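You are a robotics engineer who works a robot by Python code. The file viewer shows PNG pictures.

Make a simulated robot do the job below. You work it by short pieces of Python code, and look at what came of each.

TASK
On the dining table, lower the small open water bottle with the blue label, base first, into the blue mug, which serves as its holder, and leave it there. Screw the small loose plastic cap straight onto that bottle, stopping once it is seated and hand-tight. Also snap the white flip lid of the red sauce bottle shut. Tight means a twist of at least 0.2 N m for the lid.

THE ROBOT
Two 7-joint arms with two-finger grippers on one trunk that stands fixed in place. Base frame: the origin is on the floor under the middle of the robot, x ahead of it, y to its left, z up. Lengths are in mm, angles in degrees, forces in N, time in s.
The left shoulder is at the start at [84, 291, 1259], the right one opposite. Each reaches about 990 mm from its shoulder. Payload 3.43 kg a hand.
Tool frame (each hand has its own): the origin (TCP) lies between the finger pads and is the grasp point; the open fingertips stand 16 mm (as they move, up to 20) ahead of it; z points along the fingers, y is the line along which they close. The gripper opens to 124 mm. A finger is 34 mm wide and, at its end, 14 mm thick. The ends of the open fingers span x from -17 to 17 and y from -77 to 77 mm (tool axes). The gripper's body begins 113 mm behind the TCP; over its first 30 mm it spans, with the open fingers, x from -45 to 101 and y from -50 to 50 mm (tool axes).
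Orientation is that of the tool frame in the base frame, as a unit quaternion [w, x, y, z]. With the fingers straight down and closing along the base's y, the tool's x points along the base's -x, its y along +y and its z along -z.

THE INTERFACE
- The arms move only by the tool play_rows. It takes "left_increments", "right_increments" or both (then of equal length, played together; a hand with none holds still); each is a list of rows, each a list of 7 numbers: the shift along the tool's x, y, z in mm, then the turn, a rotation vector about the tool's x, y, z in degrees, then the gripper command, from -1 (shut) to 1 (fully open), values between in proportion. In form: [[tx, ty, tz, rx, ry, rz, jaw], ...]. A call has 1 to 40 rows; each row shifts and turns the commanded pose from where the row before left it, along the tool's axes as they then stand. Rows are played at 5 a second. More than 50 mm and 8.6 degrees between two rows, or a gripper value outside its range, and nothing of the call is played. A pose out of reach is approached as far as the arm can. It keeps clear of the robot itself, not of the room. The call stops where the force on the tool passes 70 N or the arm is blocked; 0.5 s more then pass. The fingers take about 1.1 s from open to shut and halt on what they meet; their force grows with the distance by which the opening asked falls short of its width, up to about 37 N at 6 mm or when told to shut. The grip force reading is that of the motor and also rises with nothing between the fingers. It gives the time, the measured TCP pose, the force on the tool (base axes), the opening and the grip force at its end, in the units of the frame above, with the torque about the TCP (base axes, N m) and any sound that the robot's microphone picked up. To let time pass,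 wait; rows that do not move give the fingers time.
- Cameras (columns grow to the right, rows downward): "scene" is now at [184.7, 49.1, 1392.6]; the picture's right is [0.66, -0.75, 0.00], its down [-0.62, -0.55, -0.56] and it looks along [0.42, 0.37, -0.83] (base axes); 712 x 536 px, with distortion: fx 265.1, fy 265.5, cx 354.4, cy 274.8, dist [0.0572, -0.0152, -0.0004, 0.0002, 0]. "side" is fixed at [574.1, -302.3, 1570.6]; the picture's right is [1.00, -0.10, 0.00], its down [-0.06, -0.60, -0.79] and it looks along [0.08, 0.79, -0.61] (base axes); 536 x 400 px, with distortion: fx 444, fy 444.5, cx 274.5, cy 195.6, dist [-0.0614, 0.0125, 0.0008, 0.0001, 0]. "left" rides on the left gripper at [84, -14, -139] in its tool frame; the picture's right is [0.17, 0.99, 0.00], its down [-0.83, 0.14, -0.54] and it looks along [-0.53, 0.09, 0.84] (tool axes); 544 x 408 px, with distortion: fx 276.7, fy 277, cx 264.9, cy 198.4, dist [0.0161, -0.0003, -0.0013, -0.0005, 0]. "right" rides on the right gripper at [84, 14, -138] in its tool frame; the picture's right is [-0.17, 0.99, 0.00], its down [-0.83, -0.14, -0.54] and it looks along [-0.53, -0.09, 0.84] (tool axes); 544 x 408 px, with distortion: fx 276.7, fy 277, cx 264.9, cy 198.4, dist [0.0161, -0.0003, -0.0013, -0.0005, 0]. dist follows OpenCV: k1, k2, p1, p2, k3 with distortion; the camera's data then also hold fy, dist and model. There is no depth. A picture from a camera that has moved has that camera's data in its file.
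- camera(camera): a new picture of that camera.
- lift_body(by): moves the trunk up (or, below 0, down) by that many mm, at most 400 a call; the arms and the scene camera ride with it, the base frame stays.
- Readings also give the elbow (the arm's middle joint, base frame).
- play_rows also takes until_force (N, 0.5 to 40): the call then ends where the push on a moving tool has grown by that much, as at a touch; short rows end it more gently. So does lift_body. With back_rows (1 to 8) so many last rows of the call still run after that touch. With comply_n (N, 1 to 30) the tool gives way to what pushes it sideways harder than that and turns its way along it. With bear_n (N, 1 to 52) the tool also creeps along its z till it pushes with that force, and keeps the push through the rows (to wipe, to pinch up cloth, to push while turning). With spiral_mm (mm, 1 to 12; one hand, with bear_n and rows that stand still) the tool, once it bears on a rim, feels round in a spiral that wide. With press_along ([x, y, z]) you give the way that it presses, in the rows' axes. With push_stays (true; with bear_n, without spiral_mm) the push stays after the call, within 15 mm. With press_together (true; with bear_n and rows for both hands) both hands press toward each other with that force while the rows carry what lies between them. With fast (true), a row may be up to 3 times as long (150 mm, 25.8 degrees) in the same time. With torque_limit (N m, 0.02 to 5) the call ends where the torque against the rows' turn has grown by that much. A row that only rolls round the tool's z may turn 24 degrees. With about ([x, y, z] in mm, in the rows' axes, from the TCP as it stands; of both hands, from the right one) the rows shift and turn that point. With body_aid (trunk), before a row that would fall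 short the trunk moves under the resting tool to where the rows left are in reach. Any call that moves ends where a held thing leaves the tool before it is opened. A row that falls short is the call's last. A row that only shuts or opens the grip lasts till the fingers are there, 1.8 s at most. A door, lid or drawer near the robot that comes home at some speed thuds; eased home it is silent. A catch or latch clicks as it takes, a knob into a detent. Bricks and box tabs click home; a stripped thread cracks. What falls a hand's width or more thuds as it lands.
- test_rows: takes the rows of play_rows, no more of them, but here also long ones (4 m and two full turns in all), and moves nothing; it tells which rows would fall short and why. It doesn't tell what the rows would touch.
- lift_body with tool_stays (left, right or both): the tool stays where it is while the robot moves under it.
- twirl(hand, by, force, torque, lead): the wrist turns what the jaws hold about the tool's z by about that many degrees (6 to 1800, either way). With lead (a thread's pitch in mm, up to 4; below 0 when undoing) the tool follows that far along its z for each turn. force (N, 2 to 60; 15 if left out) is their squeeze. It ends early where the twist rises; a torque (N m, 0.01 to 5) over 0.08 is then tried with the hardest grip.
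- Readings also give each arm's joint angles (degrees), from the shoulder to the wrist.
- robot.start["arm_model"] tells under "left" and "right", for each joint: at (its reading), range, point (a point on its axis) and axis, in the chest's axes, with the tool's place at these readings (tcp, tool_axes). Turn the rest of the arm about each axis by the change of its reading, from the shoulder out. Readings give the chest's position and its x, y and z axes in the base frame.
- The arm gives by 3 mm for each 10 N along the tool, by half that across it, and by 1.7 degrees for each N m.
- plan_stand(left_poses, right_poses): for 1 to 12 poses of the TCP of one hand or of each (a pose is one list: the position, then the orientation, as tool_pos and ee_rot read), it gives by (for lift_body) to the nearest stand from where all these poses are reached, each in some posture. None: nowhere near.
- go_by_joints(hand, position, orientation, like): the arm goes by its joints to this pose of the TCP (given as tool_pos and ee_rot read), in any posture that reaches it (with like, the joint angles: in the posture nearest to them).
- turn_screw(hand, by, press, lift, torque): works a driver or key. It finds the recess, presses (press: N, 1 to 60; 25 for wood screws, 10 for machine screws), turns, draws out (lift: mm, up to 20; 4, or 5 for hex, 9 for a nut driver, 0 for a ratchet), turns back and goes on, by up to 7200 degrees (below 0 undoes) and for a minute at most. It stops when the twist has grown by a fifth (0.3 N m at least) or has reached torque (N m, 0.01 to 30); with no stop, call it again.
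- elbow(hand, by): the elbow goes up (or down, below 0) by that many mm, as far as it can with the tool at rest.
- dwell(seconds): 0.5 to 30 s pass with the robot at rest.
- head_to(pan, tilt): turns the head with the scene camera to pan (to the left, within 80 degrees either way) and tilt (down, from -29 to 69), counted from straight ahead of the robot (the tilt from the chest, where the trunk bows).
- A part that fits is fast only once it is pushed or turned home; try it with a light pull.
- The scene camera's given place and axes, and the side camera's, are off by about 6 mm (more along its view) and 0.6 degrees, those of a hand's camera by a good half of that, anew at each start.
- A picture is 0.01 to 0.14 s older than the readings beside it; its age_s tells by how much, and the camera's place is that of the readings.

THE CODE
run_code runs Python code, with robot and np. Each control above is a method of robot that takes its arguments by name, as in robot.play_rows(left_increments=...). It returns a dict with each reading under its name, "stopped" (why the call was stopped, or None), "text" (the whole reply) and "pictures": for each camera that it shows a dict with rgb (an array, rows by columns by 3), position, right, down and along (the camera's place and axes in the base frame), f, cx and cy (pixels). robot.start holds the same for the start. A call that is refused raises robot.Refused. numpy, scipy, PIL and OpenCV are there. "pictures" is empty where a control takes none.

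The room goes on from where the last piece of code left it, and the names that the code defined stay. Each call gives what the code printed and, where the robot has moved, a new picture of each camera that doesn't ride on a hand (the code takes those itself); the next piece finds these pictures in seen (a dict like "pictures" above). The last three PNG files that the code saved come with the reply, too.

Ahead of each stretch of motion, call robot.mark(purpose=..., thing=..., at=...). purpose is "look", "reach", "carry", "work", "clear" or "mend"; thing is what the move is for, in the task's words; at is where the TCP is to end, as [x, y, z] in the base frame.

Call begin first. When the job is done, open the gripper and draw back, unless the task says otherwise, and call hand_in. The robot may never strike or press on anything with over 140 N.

Request:
begin()

```text
The code runs in /workdir/runs/start0.
clock: 0.0
left_tool_pos: [327.3, 492.6, 1141.2]
left_ee_rot: [0.001, 0.0, 1.0, 0.0]
left_force: [-0.1, -0.6, -0.1]
left_ft_torque: [0.01, 0.01, 0.0]
left_finger_gap: 123.9
left_grasp_force: 0.1
left_joint angles: [44.5, 129.7, -1.5, 134.9, -70.1, 37.0, 135.8]
left_elbow: [50.9, 589.4, 1503.7]
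right_tool_pos: [433.8, 6.2, 1164.1]
right_ee_rot: [0.0, 0.0, 1.0, 0.0]
right_force: [0.1, 0.7, -0.1]
right_ft_torque: [0.0, 0.01, 0.0]
right_finger_gap: 123.8
right_grasp_force: 0.0
right_joint angles: [163.7, 2.6, -100.4, 104.1, -69.8, 40.2, -165.2]
right_elbow: [367.7, -277.0, 1522.0]
trunk travel left (down, up): [-416.0, 175.0]
chest position: [66.2, -0.2, 1268.7]
chest axes: [[0.8666, -0.0002, -0.499], [0.0002, 1.0, 0.0], [0.499, -0.0001, 0.8666]]
head pan, tilt: [41.4, 56.0]
at 0 s; pictures: scene, side
```

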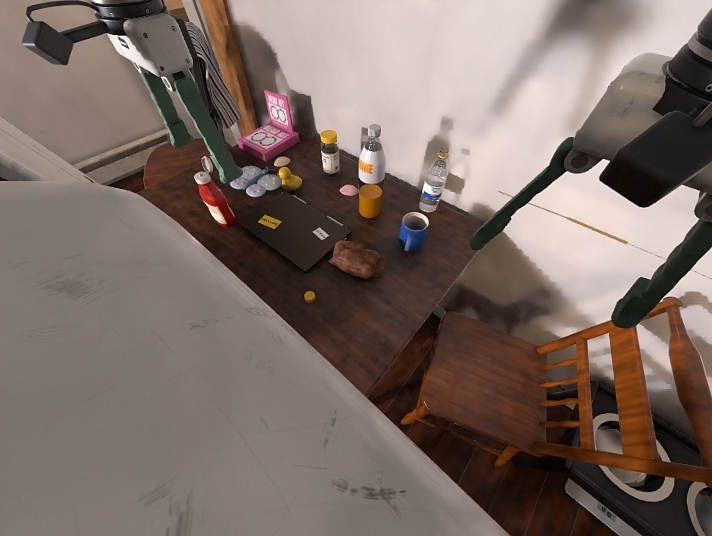

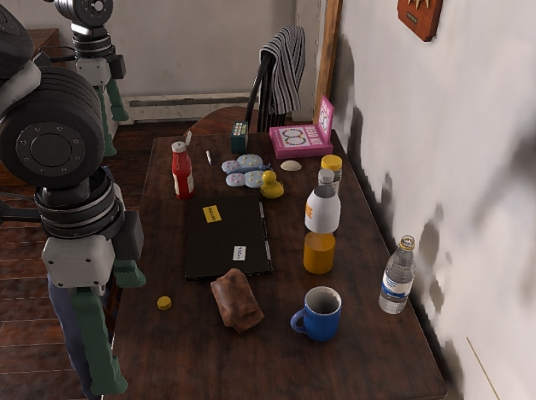

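```python
import cv2, json
from PIL import Image
print(robot.start.keys())
for k,v in robot.start.items():
    if k not in('pictures','text'): print(k, v)
P0={}
for c in ['scene','side','left','right']:
    r=robot.camera(camera=c)
    P0[c]=r['pictures'][c]
    print(c,{k:v for k,v in P0[c].items() if k!='rgb'})
def crop(p,box,name,s=6):
    im=Image.fromarray(p['rgb']).crop(box)
    im=im.resize((im.width*s,im.height*s),Image.BICUBIC); im.save(name)
crop(P0['scene'],(180,90,480,320),'a.png',4)
crop(P0['side'],(130,100,440,360),'b.png',4)
im=Image.fromarray(np.hstack([P0['left']['rgb'],P0['right']['rgb']])); im.resize((im.width*3//2,im.height*3//2),Image.BICUBIC).save('c.png')
```

```text
dict_keys(['stopped', 'text', 'clock', 'left_tool_pos', 'left_ee_rot', 'left_force', 'left_ft_torque', 'left_finger_gap', 'left_grasp_force', 'left_joint angles', 'left_elbow', 'right_tool_pos', 'right_ee_rot', 'right_force', 'right_ft_torque', 'right_finger_gap', 'right_grasp_force', 'right_joint angles', 'right_elbow', 'trunk travel left (down, up)', 'chest position', 'chest axes', 'head pan, tilt', 'pictures', 'arm_model'])
stopped None
clock 0.0
left_tool_pos [327.3, 492.6, 1141.2]
left_ee_rot [0.001, 0.0, 1.0, 0.0]
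left_force [-0.1, -0.6, -0.1]
left_ft_torque [0.01, 0.01, 0.0]
left_finger_gap 123.9
left_grasp_force 0.1
left_joint angles [44.5, 129.7, -1.5, 134.9, -70.1, 37.0, 135.8]
left_elbow [50.9, 589.4, 1503.7]
right_tool_pos [433.8, 6.2, 1164.1]
right_ee_rot [0.0, 0.0, 1.0, 0.0]
right_force [0.1, 0.7, -0.1]
right_ft_torque [0.0, 0.01, 0.0]
right_finger_gap 123.8
right_grasp_force 0.0
right_joint angles [163.7, 2.6, -100.4, 104.1, -69.8, 40.2, -165.2]
right_elbow [367.7, -277.0, 1522.0]
trunk travel left (down, up) [-416.0, 175.0]
chest position [66.2, -0.2, 1268.7]
chest axes [[0.8666, -0.0002, -0.499], [0.0002, 1.0, 0.0], [0.499, -0.0001, 0.8666]]
head pan, tilt [41.4, 56.0]
arm_model {'left': {'at': [44.48, 129.67, -1.5, 134.86, -70.11, 36.97, 135.78], 'range': [[-66.0, 170.0], [-23.0, 147.0], [-147.0, 147.0], [2.0, 144.0], [-84.0, 84.0], [-115.0, 115.0], [-172.0, 172.0]], 'point': [[20.0, 216.1, 0.0], [20.0, 291.0, 0.0], [-31.6, 379.8, 52.6], [-128.8, 587.7, 197.3], [106.0, 459.6, 268.6], [168.0, 493.2, 230.2], [195.5, 493.2, 182.6]], 'axis': [[0.0, -1.0, 0.0], [0.7135, 0.0, 0.7006], [0.4473, -0.7697, -0.4555], [0.5204, 0.6382, -0.5673], [-0.1961, -0.5573, -0.8068], [-0.6044, 0.7166, -0.3481], [-0.499, 0.0001, 0.8666]], 'slides': [False, False, False, False, False, False, False], 'tcp': [290.3, 493.2, 17.9], 'tool_axes': [[-0.8666, -0.0001, -0.499], [0.0, 1.0, -0.0001], [0.499, -0.0001, -0.8666]]}, 'right': {'at': [163.72, 2.62, -100.37, 104.14, -69.78, 40.23, -165.17], 'range': [[-66.0, 170.0], [-23.0, 147.0], [-147.0, 147.0], [2.0, 144.0], [-84.0, 84.0], [-115.0, 115.0], [-172.0, 172.0]], 'point': [[20.0, -216.0, 0.0], [20.0, -291.0, 0.0], [52.3, -296.3, 110.7], [133.7, -277.0, 368.8], [174.5, -5.7, 332.2], [248.5, 7.5, 304.1], [276.0, 7.5, 256.5]], 'axis': [[0.0, -1.0, 0.0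], [0.9599, 0.0, -0.2803], [0.28, -0.0458, 0.9589], [-0.9419, 0.1798, 0.2837], [0.3169, 0.1957, 0.9281], [-0.2211, 0.9668, -0.1284], [0.4996, -0.0008, -0.8663]], 'slides': [False, False, False, False, False, False, False], 'tcp': [370.9, 7.3, 91.9], 'tool_axes': [[-0.8663, 0.0003, -0.4996], [0.0007, 1.0, -0.0005], [0.4996, -0.0008, -0.8663]]}}
scene {'position': array([ 184.7,   49.1, 1392.6]), 'right': array([ 0.6612, -0.7502,  0.    ]), 'down': array([-0.6223, -0.5485, -0.5586]), 'along': array([ 0.419 ,  0.3693, -0.8295]), 'f': 265.1, 'cx': 354.4, 'cy': 274.8, 'fy': 265.5, 'dist': array([ 0.0572, -0.0152, -0.0004,  0.0002,  0.    ]), 'model': 'radial', 'age_s': 0.066}
side {'position': array([ 574.1, -302.3, 1570.6]), 'right': array([ 0.9953, -0.0966,  0.    ]), 'down': array([-0.0587, -0.6046, -0.7944]), 'along': array([ 0.0767,  0.7906, -0.6074]), 'f': 444.0, 'cx': 274.5, 'cy': 195.6, 'fy': 444.5, 'dist': array([-0.0614,  0.0125,  0.0008,  0.0001,  0.    ]), 'model': 'radial', 'age_s': 0.082}
left {'position': array([ 243.7,  478. , 1278.5]), 'right': array([-1.656e-01,  9.862e-01, -7.000e-04]), 'down': array([0.8305, 0.1398, 0.5391]), 'along': array([ 0.5318,  0.0887, -0.8423]), 'f': 276.7, 'cx': 264.9, 'cy': 198.4, 'fy': 277.0, 'dist': array([ 0.0161, -0.0003, -0.0013, -0.0005,  0.    ]), 'model': 'radial', 'age_s': 0.088}
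right {'position': array([ 351. ,   22.8, 1301. ]), 'right': array([ 0.1659,  0.9861, -0.0012]), 'down': array([ 0.831 , -0.1392,  0.5387]), 'along': array([ 0.5311, -0.0905, -0.8425]), 'f': 276.7, 'cx': 264.9, 'cy': 198.4, 'fy': 277.0, 'dist': array([ 0.0161, -0.0003, -0.0013, -0.0005,  0.    ]), 'model': 'radial', 'age_s': 0.086}
at 0 s; pictures: a.png, b.png, c.png
```

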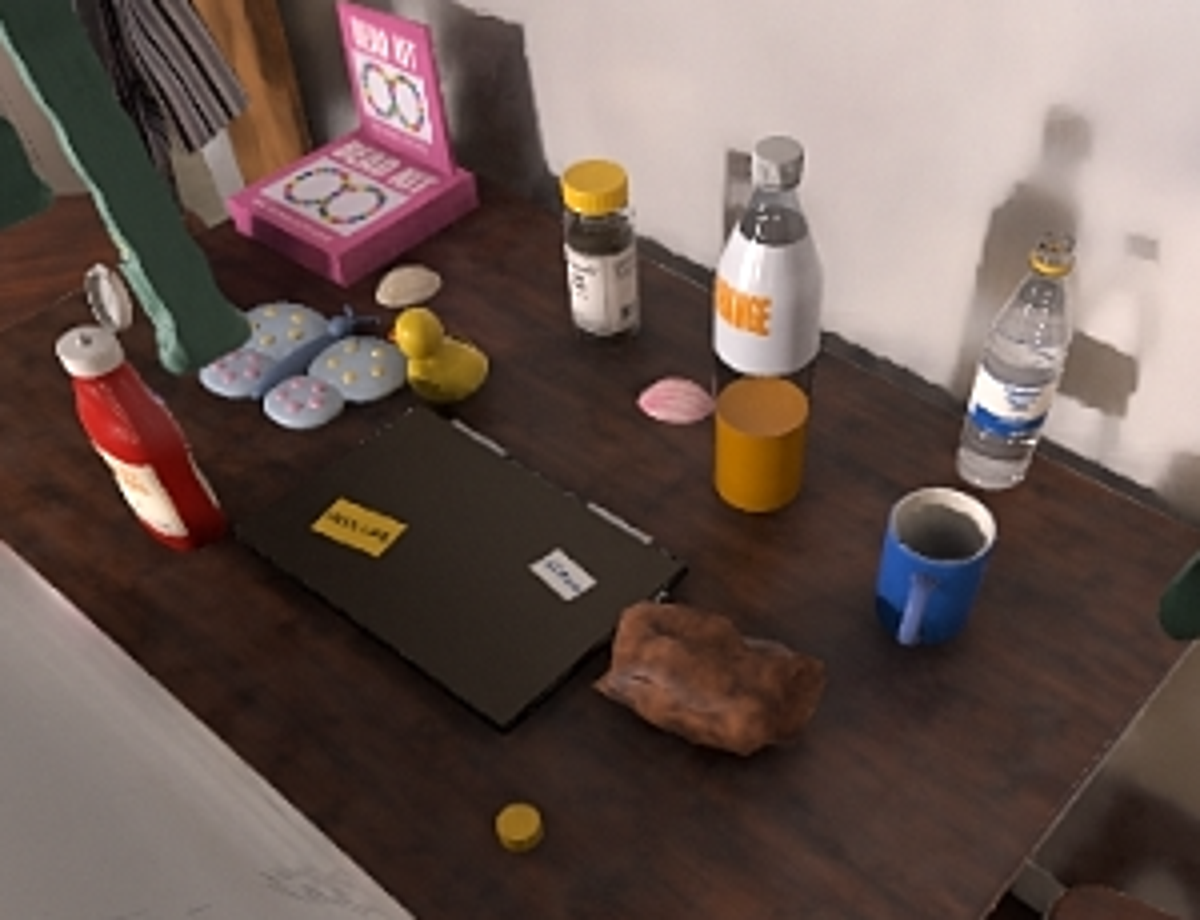

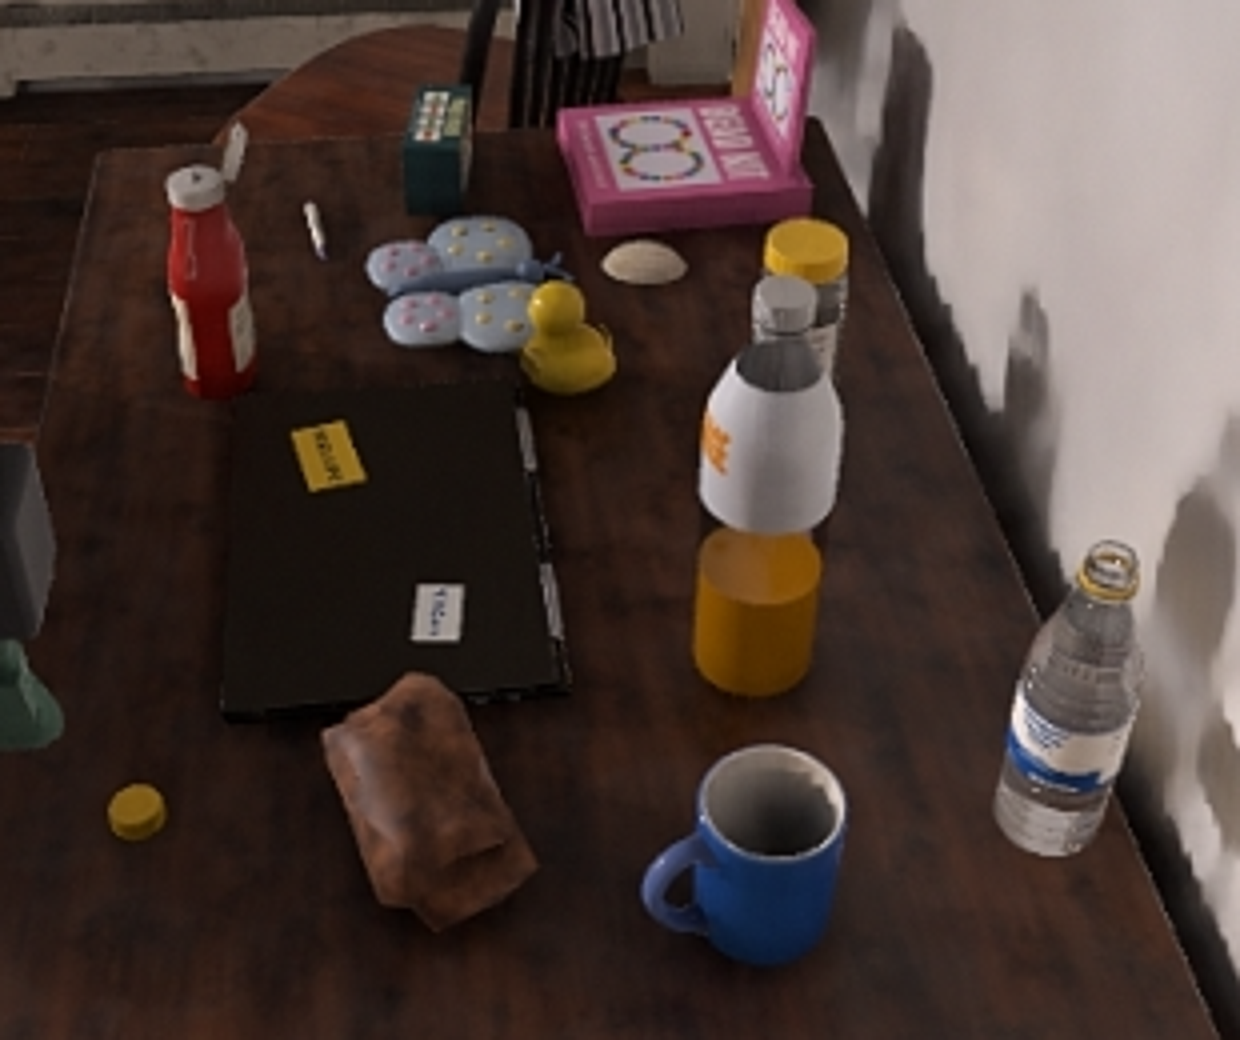

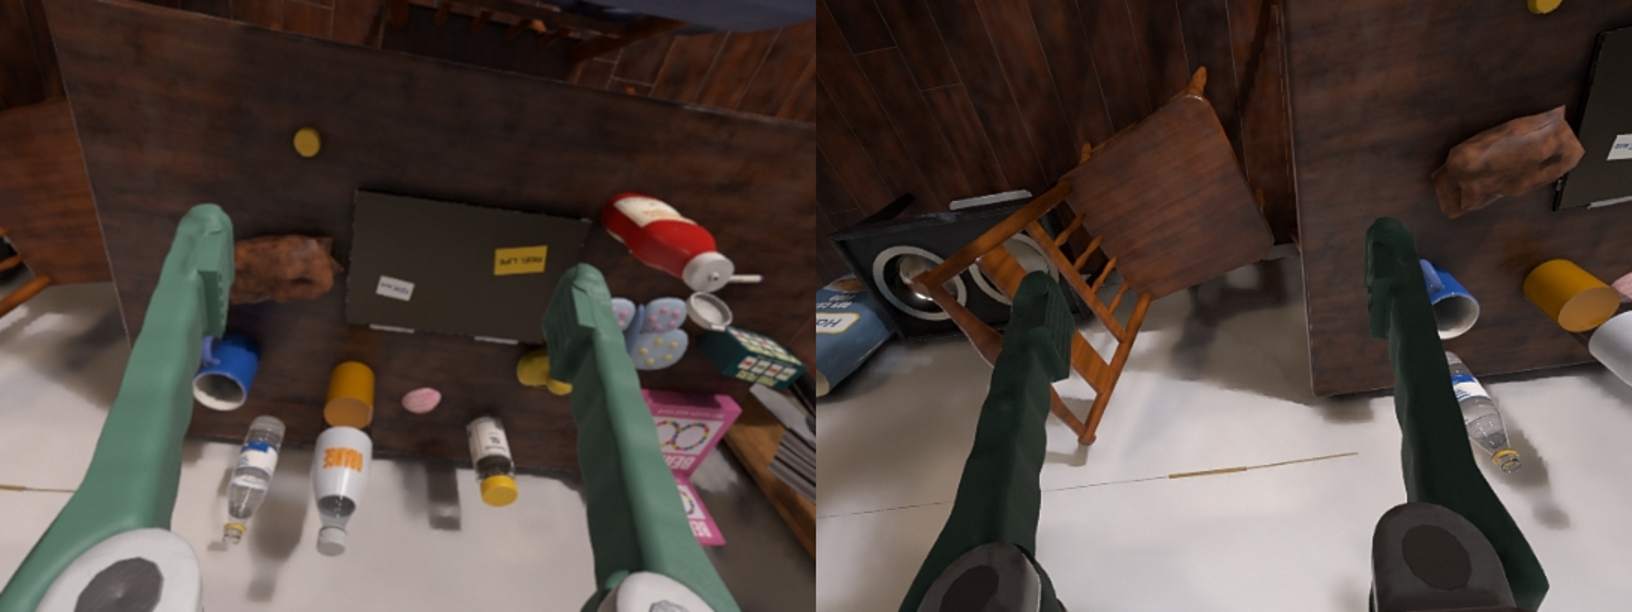

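```python
from scipy.spatial.transform import Rotation as Rot
from PIL import ImageDraw
def Kmat(p): return np.array([[p['f'],0,p['cx']],[0,p['fy'],p['cy']],[0,0,1.]])
def Rm(p): return np.array([p['right'],p['down'],p['along']])
def ray(p,uv):
    x=cv2.undistortPoints(np.array([[uv]],float),Kmat(p),np.array(p['dist']))[0,0]
    d=Rm(p).T@np.array([x[0],x[1],1]); return np.array(p['position']),d/np.linalg.norm(d)
def proj(p,X):
    X=np.atleast_2d(np.array(X,float)); Y=(X-p['position'])@Rm(p).T
    u,_=cv2.projectPoints(Y,np.zeros(3),np.zeros(3),Kmat(p),np.array(p['dist'])); return u[:,0]
def tri(obs):
    A=np.zeros((3,3));b=np.zeros(3);rs=[]
    for p,uv in obs:
        o,d=ray(p,uv);M=np.eye(3)-np.outer(d,d);A+=M;b+=M@o;rs.append((o,M))
    X=np.linalg.solve(A,b);return X.round(1),[round(float(np.linalg.norm(M@(X-o))),1) for o,M in rs]
def onz(p,uv,z):
    o,d=ray(p,uv);return o+d*(z-o[2])/d[2]
def tile(p,c,h=30,S=480,pts=None):
    # crop centred at c, with ticks in picture coordinates
    s=S/(2*h)
    M=np.array([[s,0,S/2-s*c[0]],[0,s,S/2-s*c[1]]])
    a=cv2.warpAffine(p['rgb'],M,(S,S),flags=cv2.INTER_CUBIC)
    im=Image.fromarray(a);d=ImageDraw.Draw(im)
    st=5 if h<=20 else (10 if h<=50 else 20)
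    for u in range(int(c[0]-h)//st*st,int(c[0]+h)+st,st):
        x=S/2+s*(u-c[0]);d.line([x,0,x,8],fill='cyan');d.text((x-8,9),str(u),fill='cyan')
    for v in range(int(c[1]-h)//st*st,int(c[1]+h)+st,st):
        y=S/2+s*(v-c[1]);d.line([0,y,8,y],fill='cyan');d.text((10,y-5),str(v),fill='cyan')
    if pts is not None:
        for u,v in proj(p,pts):
            x=S/2+s*(u-c[0]);y=S/2+s*(v-c[1]);d.ellipse([x-1,y-1,x+1,y+1],fill='lime')
    return im
def sheet(ims,name,n=3):
    w,h=ims[0].size;R=(len(ims)+n-1)//n
    o=Image.new('RGB',(w*min(n,len(ims)),h*R))
    for i,m in enumerate(ims):o.paste(m,(i%n*w,i//n*h))
    o.save(name)
sc,sd,lf,rt=[P0[c] for c in ['scene','side','left','right']]
sheet([tile(sc,(443,154),15),tile(sd,(407,243),15),tile(lf,(155,357),15),tile(rt,(460,307),15),tile(sc,(309,296),15),tile(sd,(164,303),15),tile(lf,(204,94),15),tile(sc,(414,221),20),tile(sd,(323,300),30)],'a.png')
sheet([tile(sc,(205,175),20),tile(sd,(183,143),20),tile(lf,(472,193),30),tile(lf,(147,255),30),tile(rt,(423,205),30),tile(sd,(395,290),30)],'b.png')
```

```text
at 0 s; pictures: a.png, b.png
```

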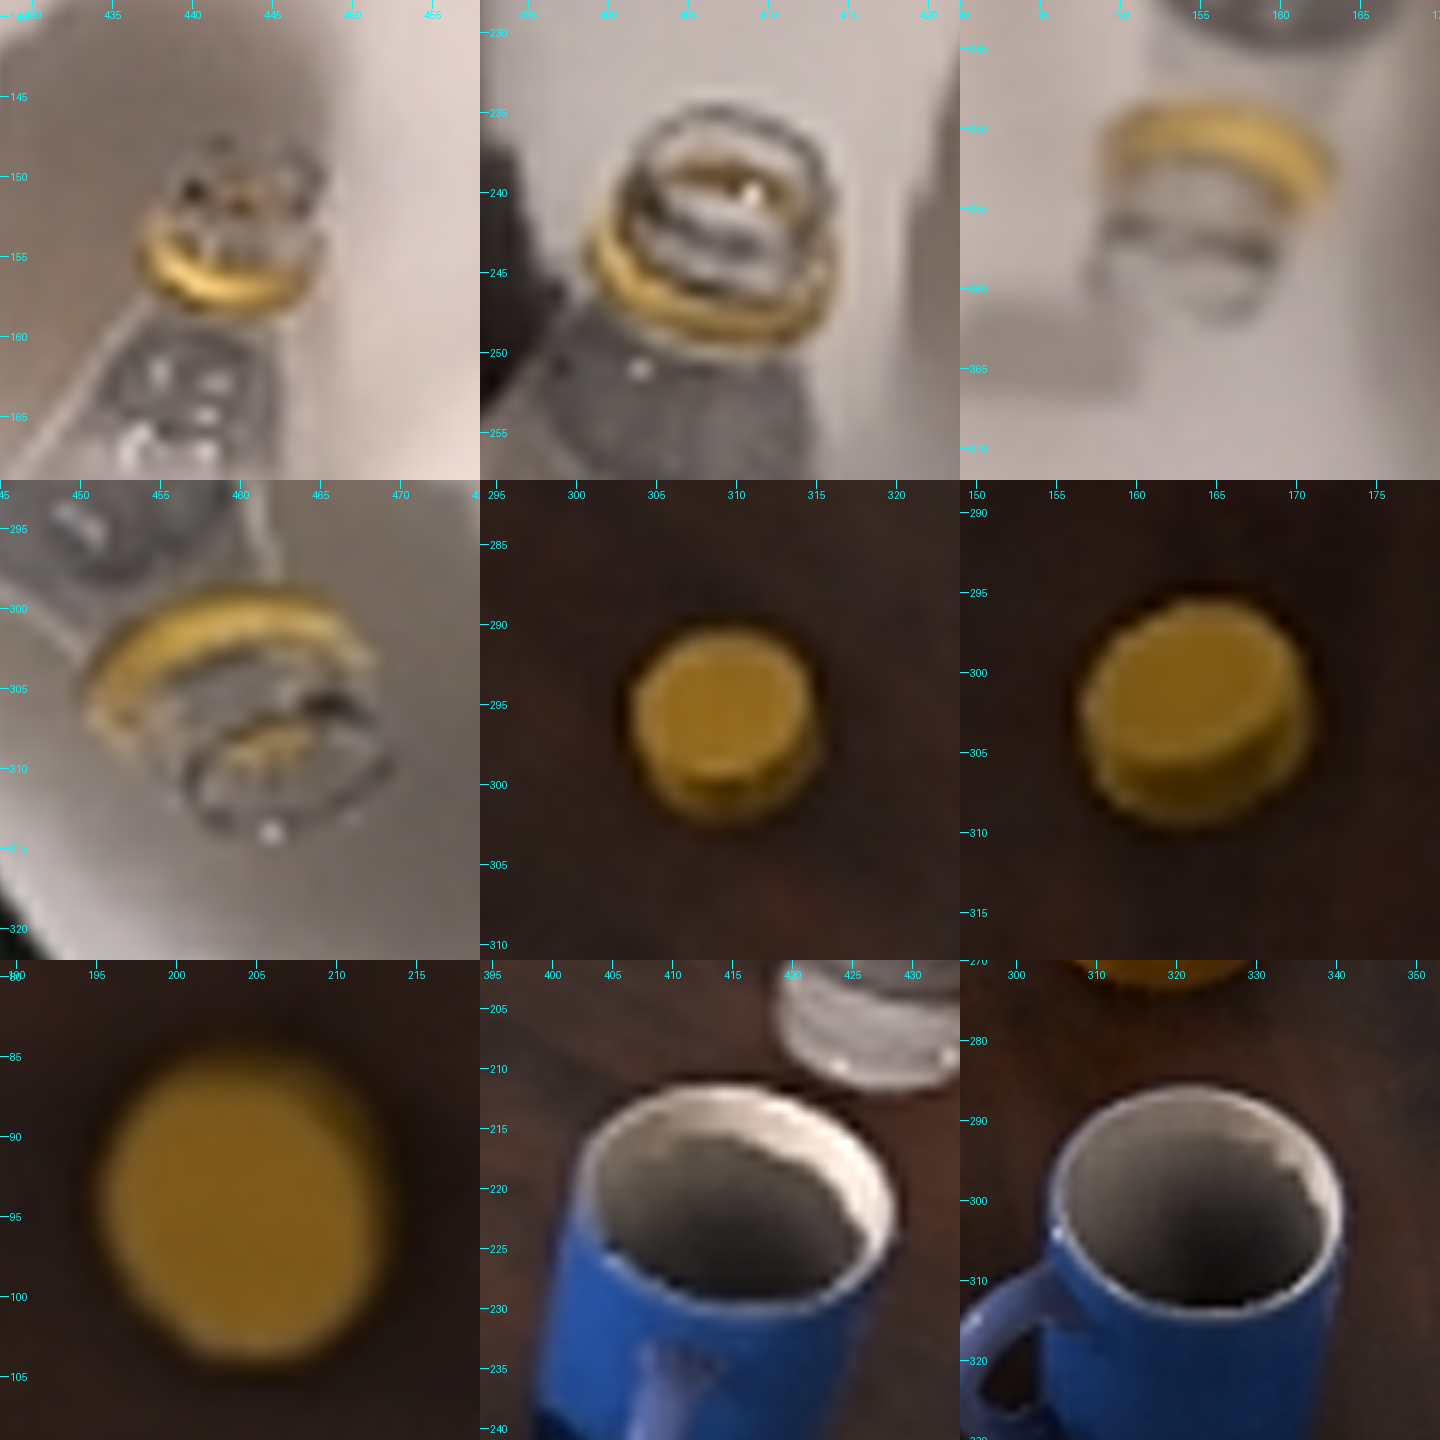

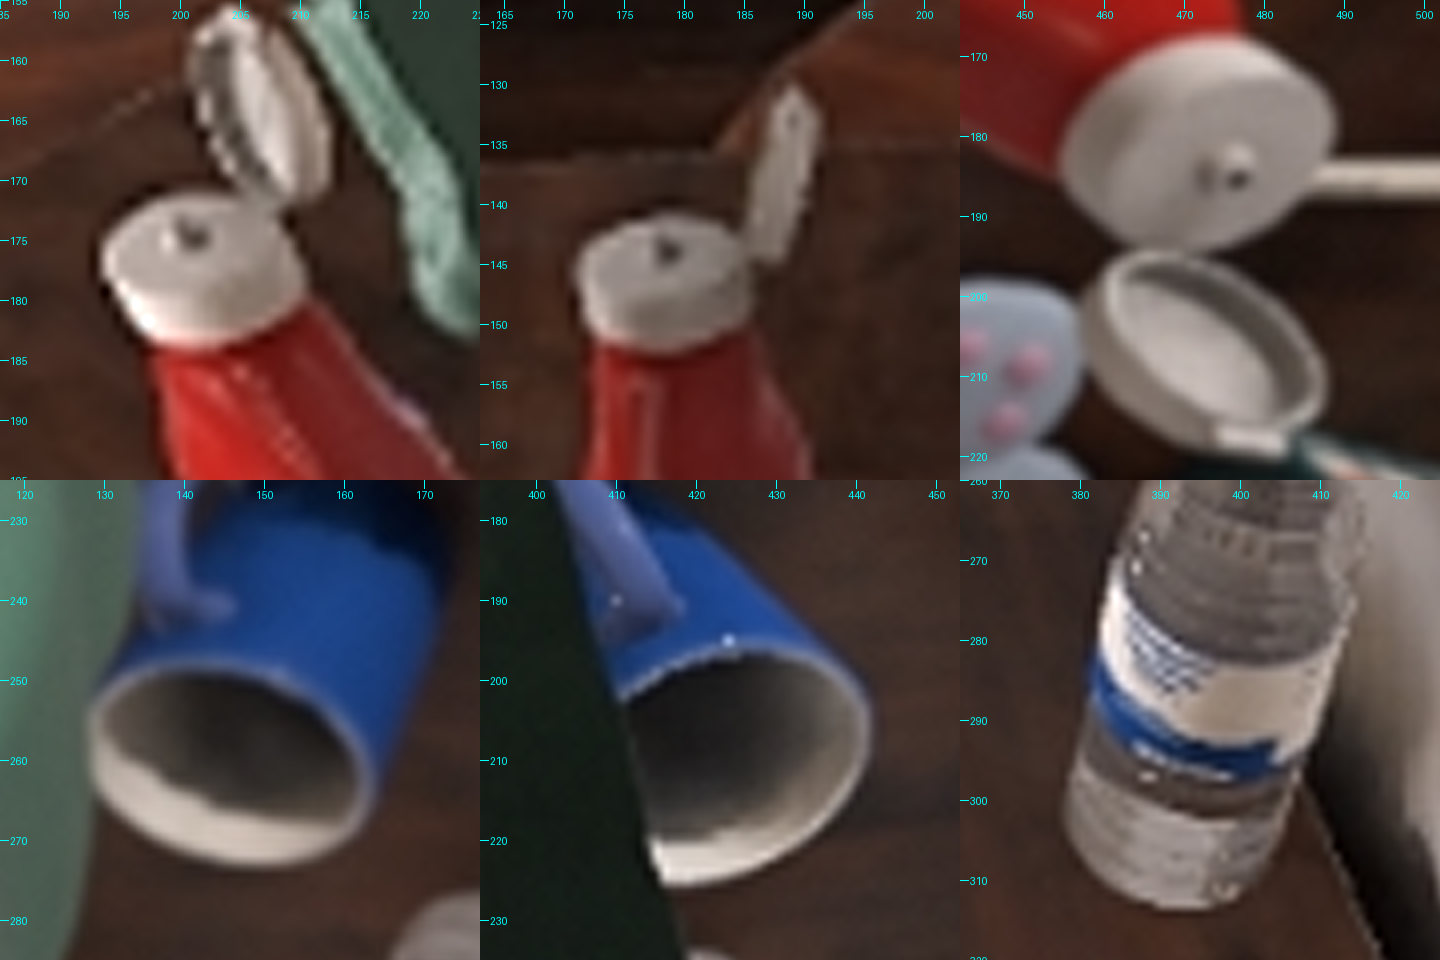

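```python
F={
'mouth':[(sc,(443.8,150.3)),(sd,(407.8,239.2)),(lf,(153.8,359.3)),(rt,(463,310))],
'cap':[(sc,(309.1,295)),(sd,(163.4,300.7)),(lf,(203.6,95.2))],
'mug':[(sc,(415.3,221)),(sd,(322.6,300.2)),(lf,(145.8,260)),(rt,(423.3,210))],
'spout':[(sc,(201.2,174.5)),(sd,(178.7,143.8)),(lf,(476.7,185.1))],
}
for k,o in F.items():print(k,tri(o))
sheet([tile(sc,(307,269),15),tile(sd,(186,278),15),tile(lf,(238,127),15),tile(rt,(521,22),15),
tile(sc,(351,232),15),tile(sd,(272,271),15),tile(lf,(232,213),15),tile(rt,(493,137),15),
tile(sc,(270,222),15),tile(sd,(212,213),15),tile(lf,(347,173),25),tile(sc,(320,234),15),
tile(sd,(240,253),15),tile(lf,(263,192),15),tile(sc,(374,129),15),tile(sd,(326,175),15),
],'a.png',4)
sheet([tile(lf,(222,362),15),tile(sc,(329,135),15),tile(sd,(331,161),15),tile(lf,(333,328),15),tile(rt,(485,5),15),tile(sd,(322,325),25)],'b.png')
```

```text
mouth (array([912.4, 339.7, 944.7]), [3.2, 1.5, 4.1, 2.4])
cap (array([377.6, 387.2, 748.7]), [2.0, 3.6, 1.8])
mug (array([732. , 290.8, 829.7]), [1.1, 1.6, 1.1, 1.1])
spout (array([402.8, 838.5, 902. ]), [3.0, 3.1, 0.1])
at 0 s; pictures: a.png, b.png
```

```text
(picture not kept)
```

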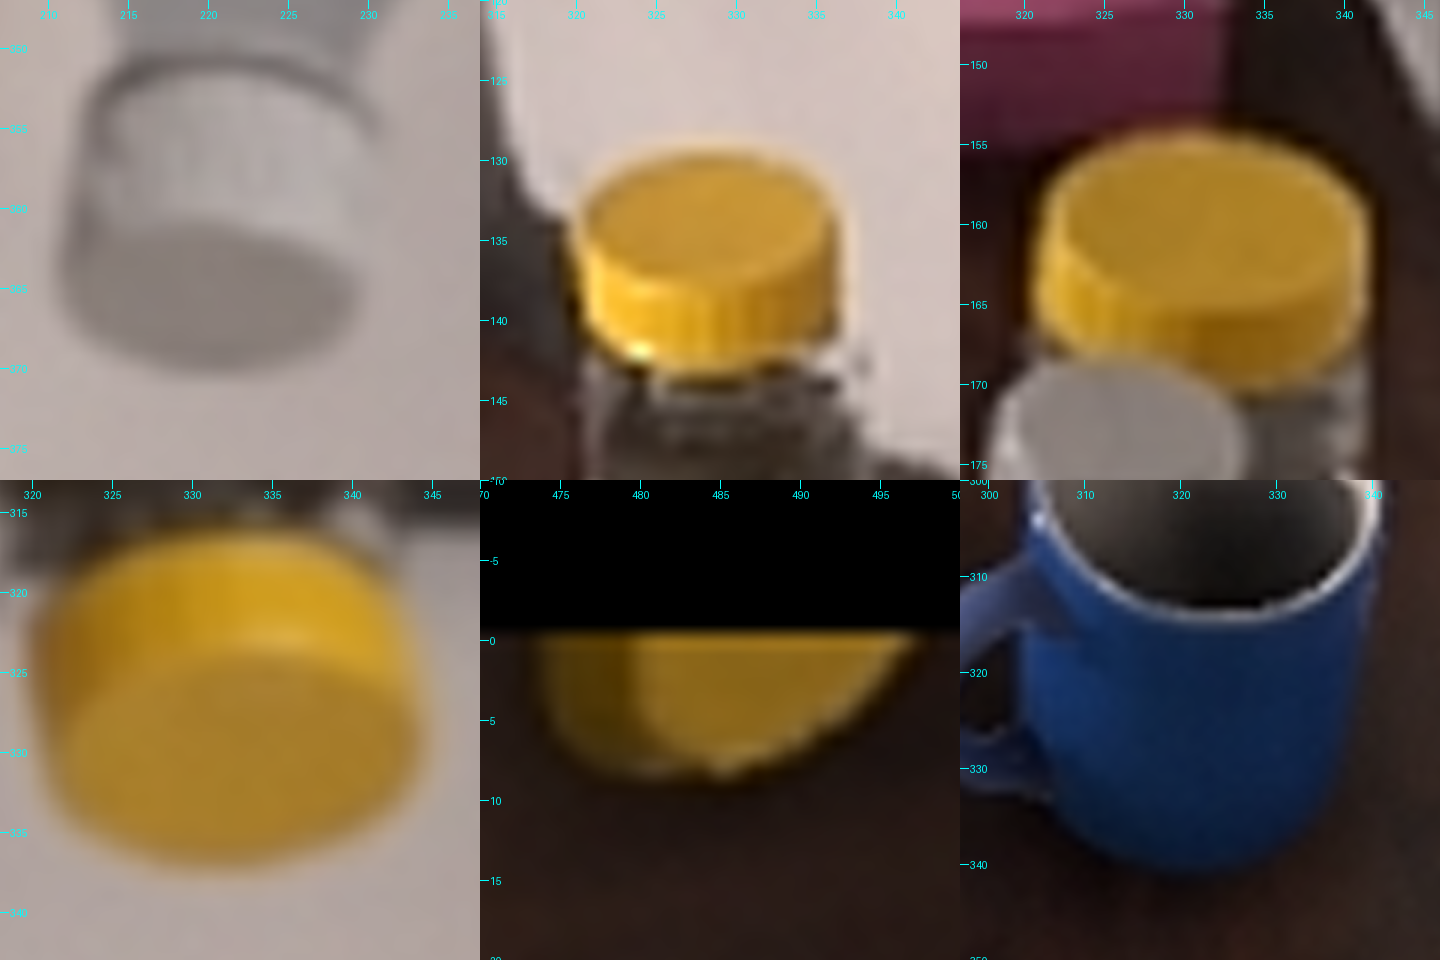

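```python
from scipy.optimize import least_squares
for c in P0: P0[c]['name']=c
F.update({
'y1':[(sc,(257.2,221.4)),(sd,(202.2,207.3)),(lf,(364.7,163))],
'y2':[(sc,(264.7,213.8)),(sd,(215.2,204.4)),(lf,(362.2,180.7))],
'y3':[(sc,(281.7,220.9)),(sd,(221.3,219.4)),(lf,(328.6,183))],
'y4':[(sc,(273.9,229.1)),(sd,(207.3,222.7)),(lf,(330,165.6))],
'w1':[(sc,(311.5,231)),(sd,(233.8,245.5)),(lf,(276.1,188.6))],
'w2':[(sc,(319,226.4)),(sd,(245.6,245.6)),(lf,(272,200.4))],
'w3':[(sc,(329,235)),(sd,(244.4,259.9)),(lf,(250,195.2))],
'w4':[(sc,(321.4,240)),(sd,(232.2,259.8)),(lf,(253.7,182.8))],
'oc':[(sc,(374.2,126.9)),(sd,(326.3,173.2)),(lf,(220.3,365.5))],
'yc':[(sc,(328.2,133.5)),(sd,(331.5,159.9)),(lf,(333,330.6))],
'l1':[(sc,(305.4,270.8)),(sd,(184.8,277.3)),(lf,(237,126.5)),(rt,(522.7,21.5))],
'l2':[(sc,(350.5,230.5)),(sd,(270.5,270.5)),(lf,(231,215)),(rt,(495,139))],
})
CN=['scene','side','left','right']
CORR={c:np.zeros(6) for c in CN}
def fix(p,cr=None):
    cr=CORR[p['name']] if cr is None else cr
    R=Rm(p);q=dict(p);q['position']=np.array(p['position'])+R.T@cr[:3]
    U,_,Vt=np.linalg.svd(R);R=U@Vt
    R2=Rot.from_rotvec(np.radians(cr[3:])).as_matrix()@R
    q['right'],q['down'],q['along']=R2;return q
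def bundle(F,known={}):
    keys=list(F);X0=np.array([tri(F[k])[0] if k not in known else known[k][0] for k in keys])
    sig={'scene':[3,3,5,.35,.35,.35],'side':[3,3,5,.35,.35,.35],'left':[1.7,1.7,3,.2,.2,.2],'right':[1.7,1.7,3,.2,.2,.2]}
    def res(x):
        cr={c:x[6*i:6*i+6] for i,c in enumerate(CN)};X=x[24:].reshape(-1,3);r=[]
        for c in CN:r+=list(cr[c]/sig[c])
        for k,Xk in zip(keys,X):
            for p,uv in F[k]:r+=list((proj(fix(p,cr[p['name']]),Xk)[0]-uv)/.35)
            if k in known:r+=list((Xk-known[k][0])/known[k][1])
        return np.array(r)
    s=least_squares(res,np.r_[np.zeros(24),X0.ravel()],loss='soft_l1',f_scale=2)
    for i,c in enumerate(CN):CORR[c]=s.x[6*i:6*i+6];print(c,CORR[c].round(2))
    print('rms',np.sqrt(np.mean(s.fun**2)))
    return dict(zip(keys,s.x[24:].reshape(-1,3)))
X=bundle(F)
for k in X:print(k,X[k].round(1))
def circ(c,r,z=None,n=40):
    a=np.linspace(0,2*np.pi,n,endpoint=False);return np.c_[c[0]+r*np.cos(a),c[1]+r*np.sin(a),np.full(n,c[2] if z is None else z)]
S_,D_,L_,R_=[fix(p) for p in (sc,sd,lf,rt)]
zt=X['cap'][2]-12
capP=np.r_[circ(X['cap'],15),circ(X['cap'],15,zt)]
mugP=np.r_[circ(X['mug'],39),circ(X['mug'],36,zt)]
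botP=np.r_[circ(X['mouth'],13),circ(X['mouth'],30,zt),circ(X['mouth'],31,zt+60),circ(X['mouth'],31,zt+110)]
sheet([tile(D_,(164,303),15,pts=capP),tile(D_,(322,315),35,pts=mugP),tile(D_,(398,275),45,pts=botP),tile(S_,(309,296),15,pts=capP),tile(S_,(413,232),30,pts=mugP),tile(S_,(434,180),40,pts=botP),tile(L_,(168,320),50,pts=botP),tile(R_,(440,275),50,pts=botP),tile(L_,(150,248),35,pts=mugP)],'a.png')
```

```text
scene [ 1.35  1.55  0.97 -0.2   0.05 -0.07]
side [-0.68 -1.56 -0.64  0.14  0.12  0.58]
left [ 0.04 -0.42  7.87 -0.01 -0.06  0.14]
right [ 0.12  0.52 -6.25 -0.29 -0.04 -0.39]
rms 0.7010247362800165
mouth [913.2 341.9 943.9]
cap [379.  387.7 745.6]
mug [733.1 293.7 827.6]
spout [400.4 826.9 907.7]
y1 [457.1 722.9 750.2]
y2 [495.7 731.  752.8]
y3 [513.5 662.6 751.8]
y4 [474.  654.2 749.6]
w1 [546.9 554.1 751.5]
w2 [578.1 550.8 751.9]
w3 [573.3 500.2 750.7]
w4 [541.9 503.8 749.6]
oc [ 762.   486.9 1019.4]
yc [834.4 743.5 883.4]
l1 [426.  453.7 747.1]
l2 [637.  464.1 746.2]
at 0 s; pictures: a.png
```

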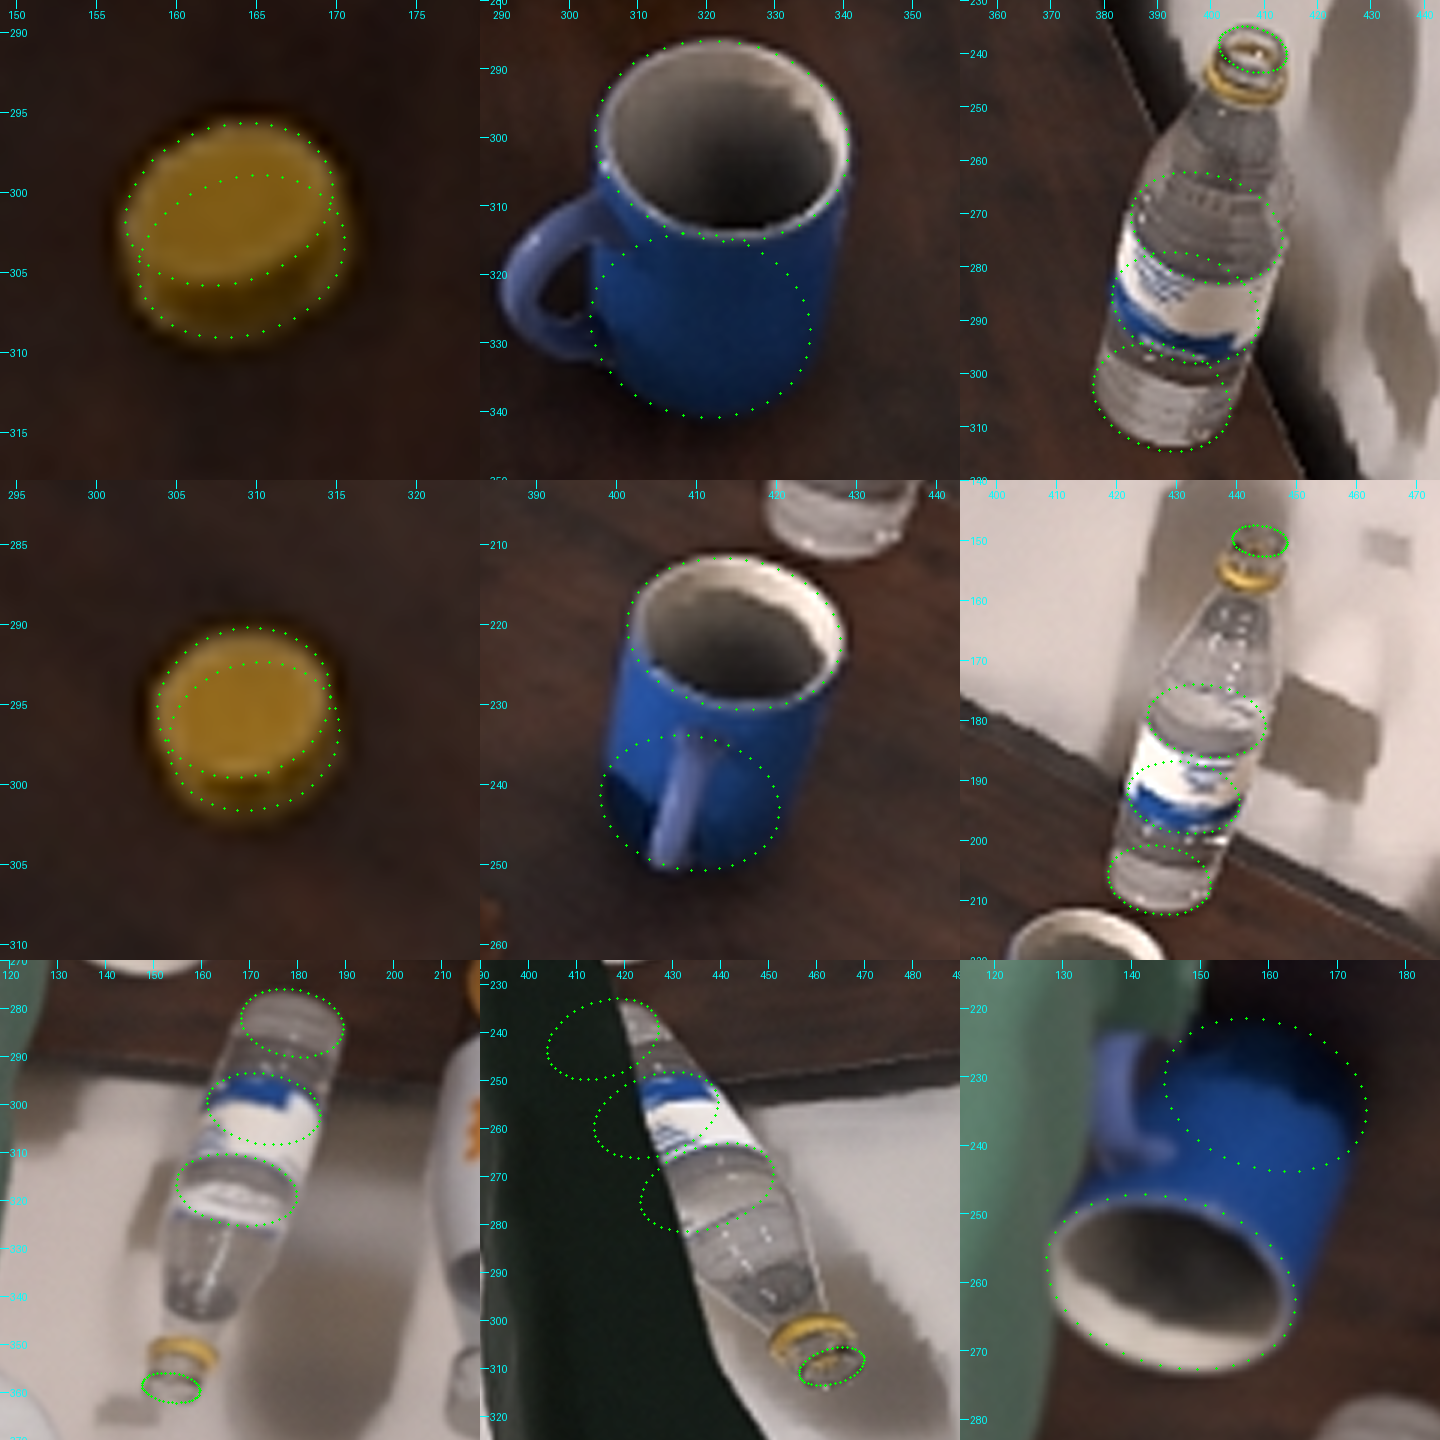

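```python
for uv in [(437,400),(408,302),(333,130)]: print('table far edge',onz(D_,uv,733).round())
for uv in [(154,138),(110,360)]: print('table near edge',onz(D_,uv,733).round())
for uv in [(367,394),(440,300)]: print('table right edge',onz(S_,uv,733).round())
print('wall mark',tri([(S_,(499,191)),(D_,(468,338)),(R_,(361,302))]))
def quat(R):
    q=Rot.from_matrix(R).as_quat();return [float(q[3]),float(q[0]),float(q[1]),float(q[2])]
def q2R(q): return Rot.from_quat([q[1],q[2],q[3],q[0]]).as_matrix()
RD=np.diag([-1.,1,-1])
def ori(az,tilt,roll=0):
    # fingers lean by tilt from straight down toward azimuth az; roll 0: camera below/behind
    return Rot.from_euler('z',az,degrees=True).as_matrix()@Rot.from_euler('y',-tilt,degrees=True).as_matrix()@RD@Rot.from_euler('z',roll,degrees=True).as_matrix()
def pose(p,R): return [float(v) for v in p]+quat(R)
def ps(**k):
    r=robot.plan_stand(**k);return r['text']
print('R bottle',ps(right_poses=[pose((913,342,862),ori(38,85,180))]))
for t in (90,75,60):
  for ro in (0,180):
    print('R mug',t,ro,ps(right_poses=[pose((733,294,866),ori(45,t,ro))]))
for t in (0,20,30,40,50):
    print('L neck',t,ps(left_poses=[pose((913,342,925),ori(0,t))]))
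print('L cap on',ps(left_poses=[pose((733,294,960),ori(0,0))]))
print('L cap',ps(left_poses=[pose((379,388,752),ori(0,0))]))
print('L sauce',ps(left_poses=[pose((430,840,930),ori(0,0))]))
```

```text
table far edge [937. 102. 733.]
table far edge [957. 345. 733.]
table far edge [ 938. 1180.  733.]
table near edge [ 258. 1173.  733.]
table near edge [279. 247. 733.]
table right edge [292. 105. 733.]
table right edge [614. 107. 733.]
wall mark (array([996.6, 165.5, 840.7]), [0.7, 0.1, 0.8])
R bottle by: None
R mug 90 0 by: -300.0
R mug 90 180 by: -300.0
R mug 75 0 by: -200.0
R mug 75 180 by: -300.0
R mug 60 0 by: -200.0
R mug 60 180 by: -200.0
L neck 0 by: None
L neck 20 by: None
L neck 30 by: -300.0
L neck 40 by: -300.0
L neck 50 by: -300.0
L cap on by: -200.0
L cap by: 0.0
L sauce by: -100.0
at 0 s; pictures: scene, side
```

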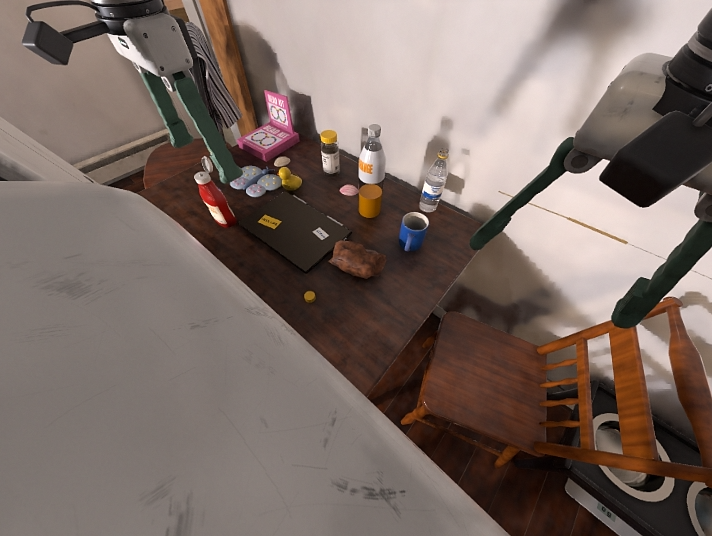

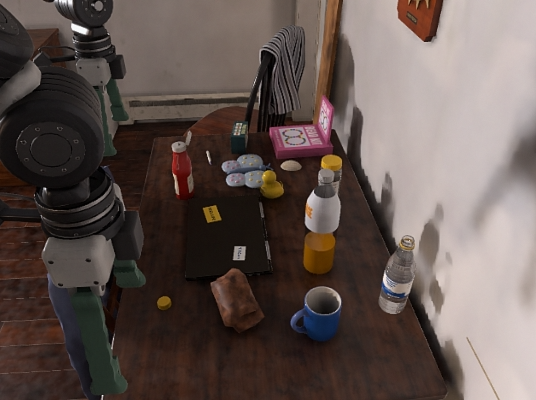

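```python
print('right chair post',tri([(S_,(672,303)),(R_,(181,293))]))
print('right chair seat',tri([(S_,(447,313)),(R_,(304,163))]))
def bright(p,g=0.55):
    q=dict(p);q['rgb']=(255*(p['rgb']/255.)**g).astype(np.uint8);return q
crop(bright(lf),(200,0,544,110),'a.png',4)
crop(bright(sd),(0,0,220,400),'b.png',3)
crop(bright(sc),(0,100,240,260),'c.png',4)
for t in (40,45,50,55):
    print('L body',t,ps(left_poses=[pose((913,342,858),ori(0,t))]), ps(left_poses=[pose((913,342,858),ori(0,t)),pose((870,335,980),ori(0,t)),pose((733,294,980),ori(0,t)),pose((733,294,960),ori(0,0)),pose((379,388,752),ori(0,0)),pose((430,840,930),ori(0,0))],right_poses=[pose((733,294,862),ori(45,70))]))
```

```text
right chair post (array([ 955. , -326.3,  776.3]), [0.8, 0.8])
right chair seat (array([755.2,  84.2, 469.2]), [2.4, 2.4])
L body 40 by: -300.0 by: -100.0
L body 45 by: -300.0 by: -100.0
L body 50 by: -300.0 by: -100.0
L body 55 by: -200.0 by: -100.0
at 0 s; pictures: scene, side, a.png, b.png, c.png
```

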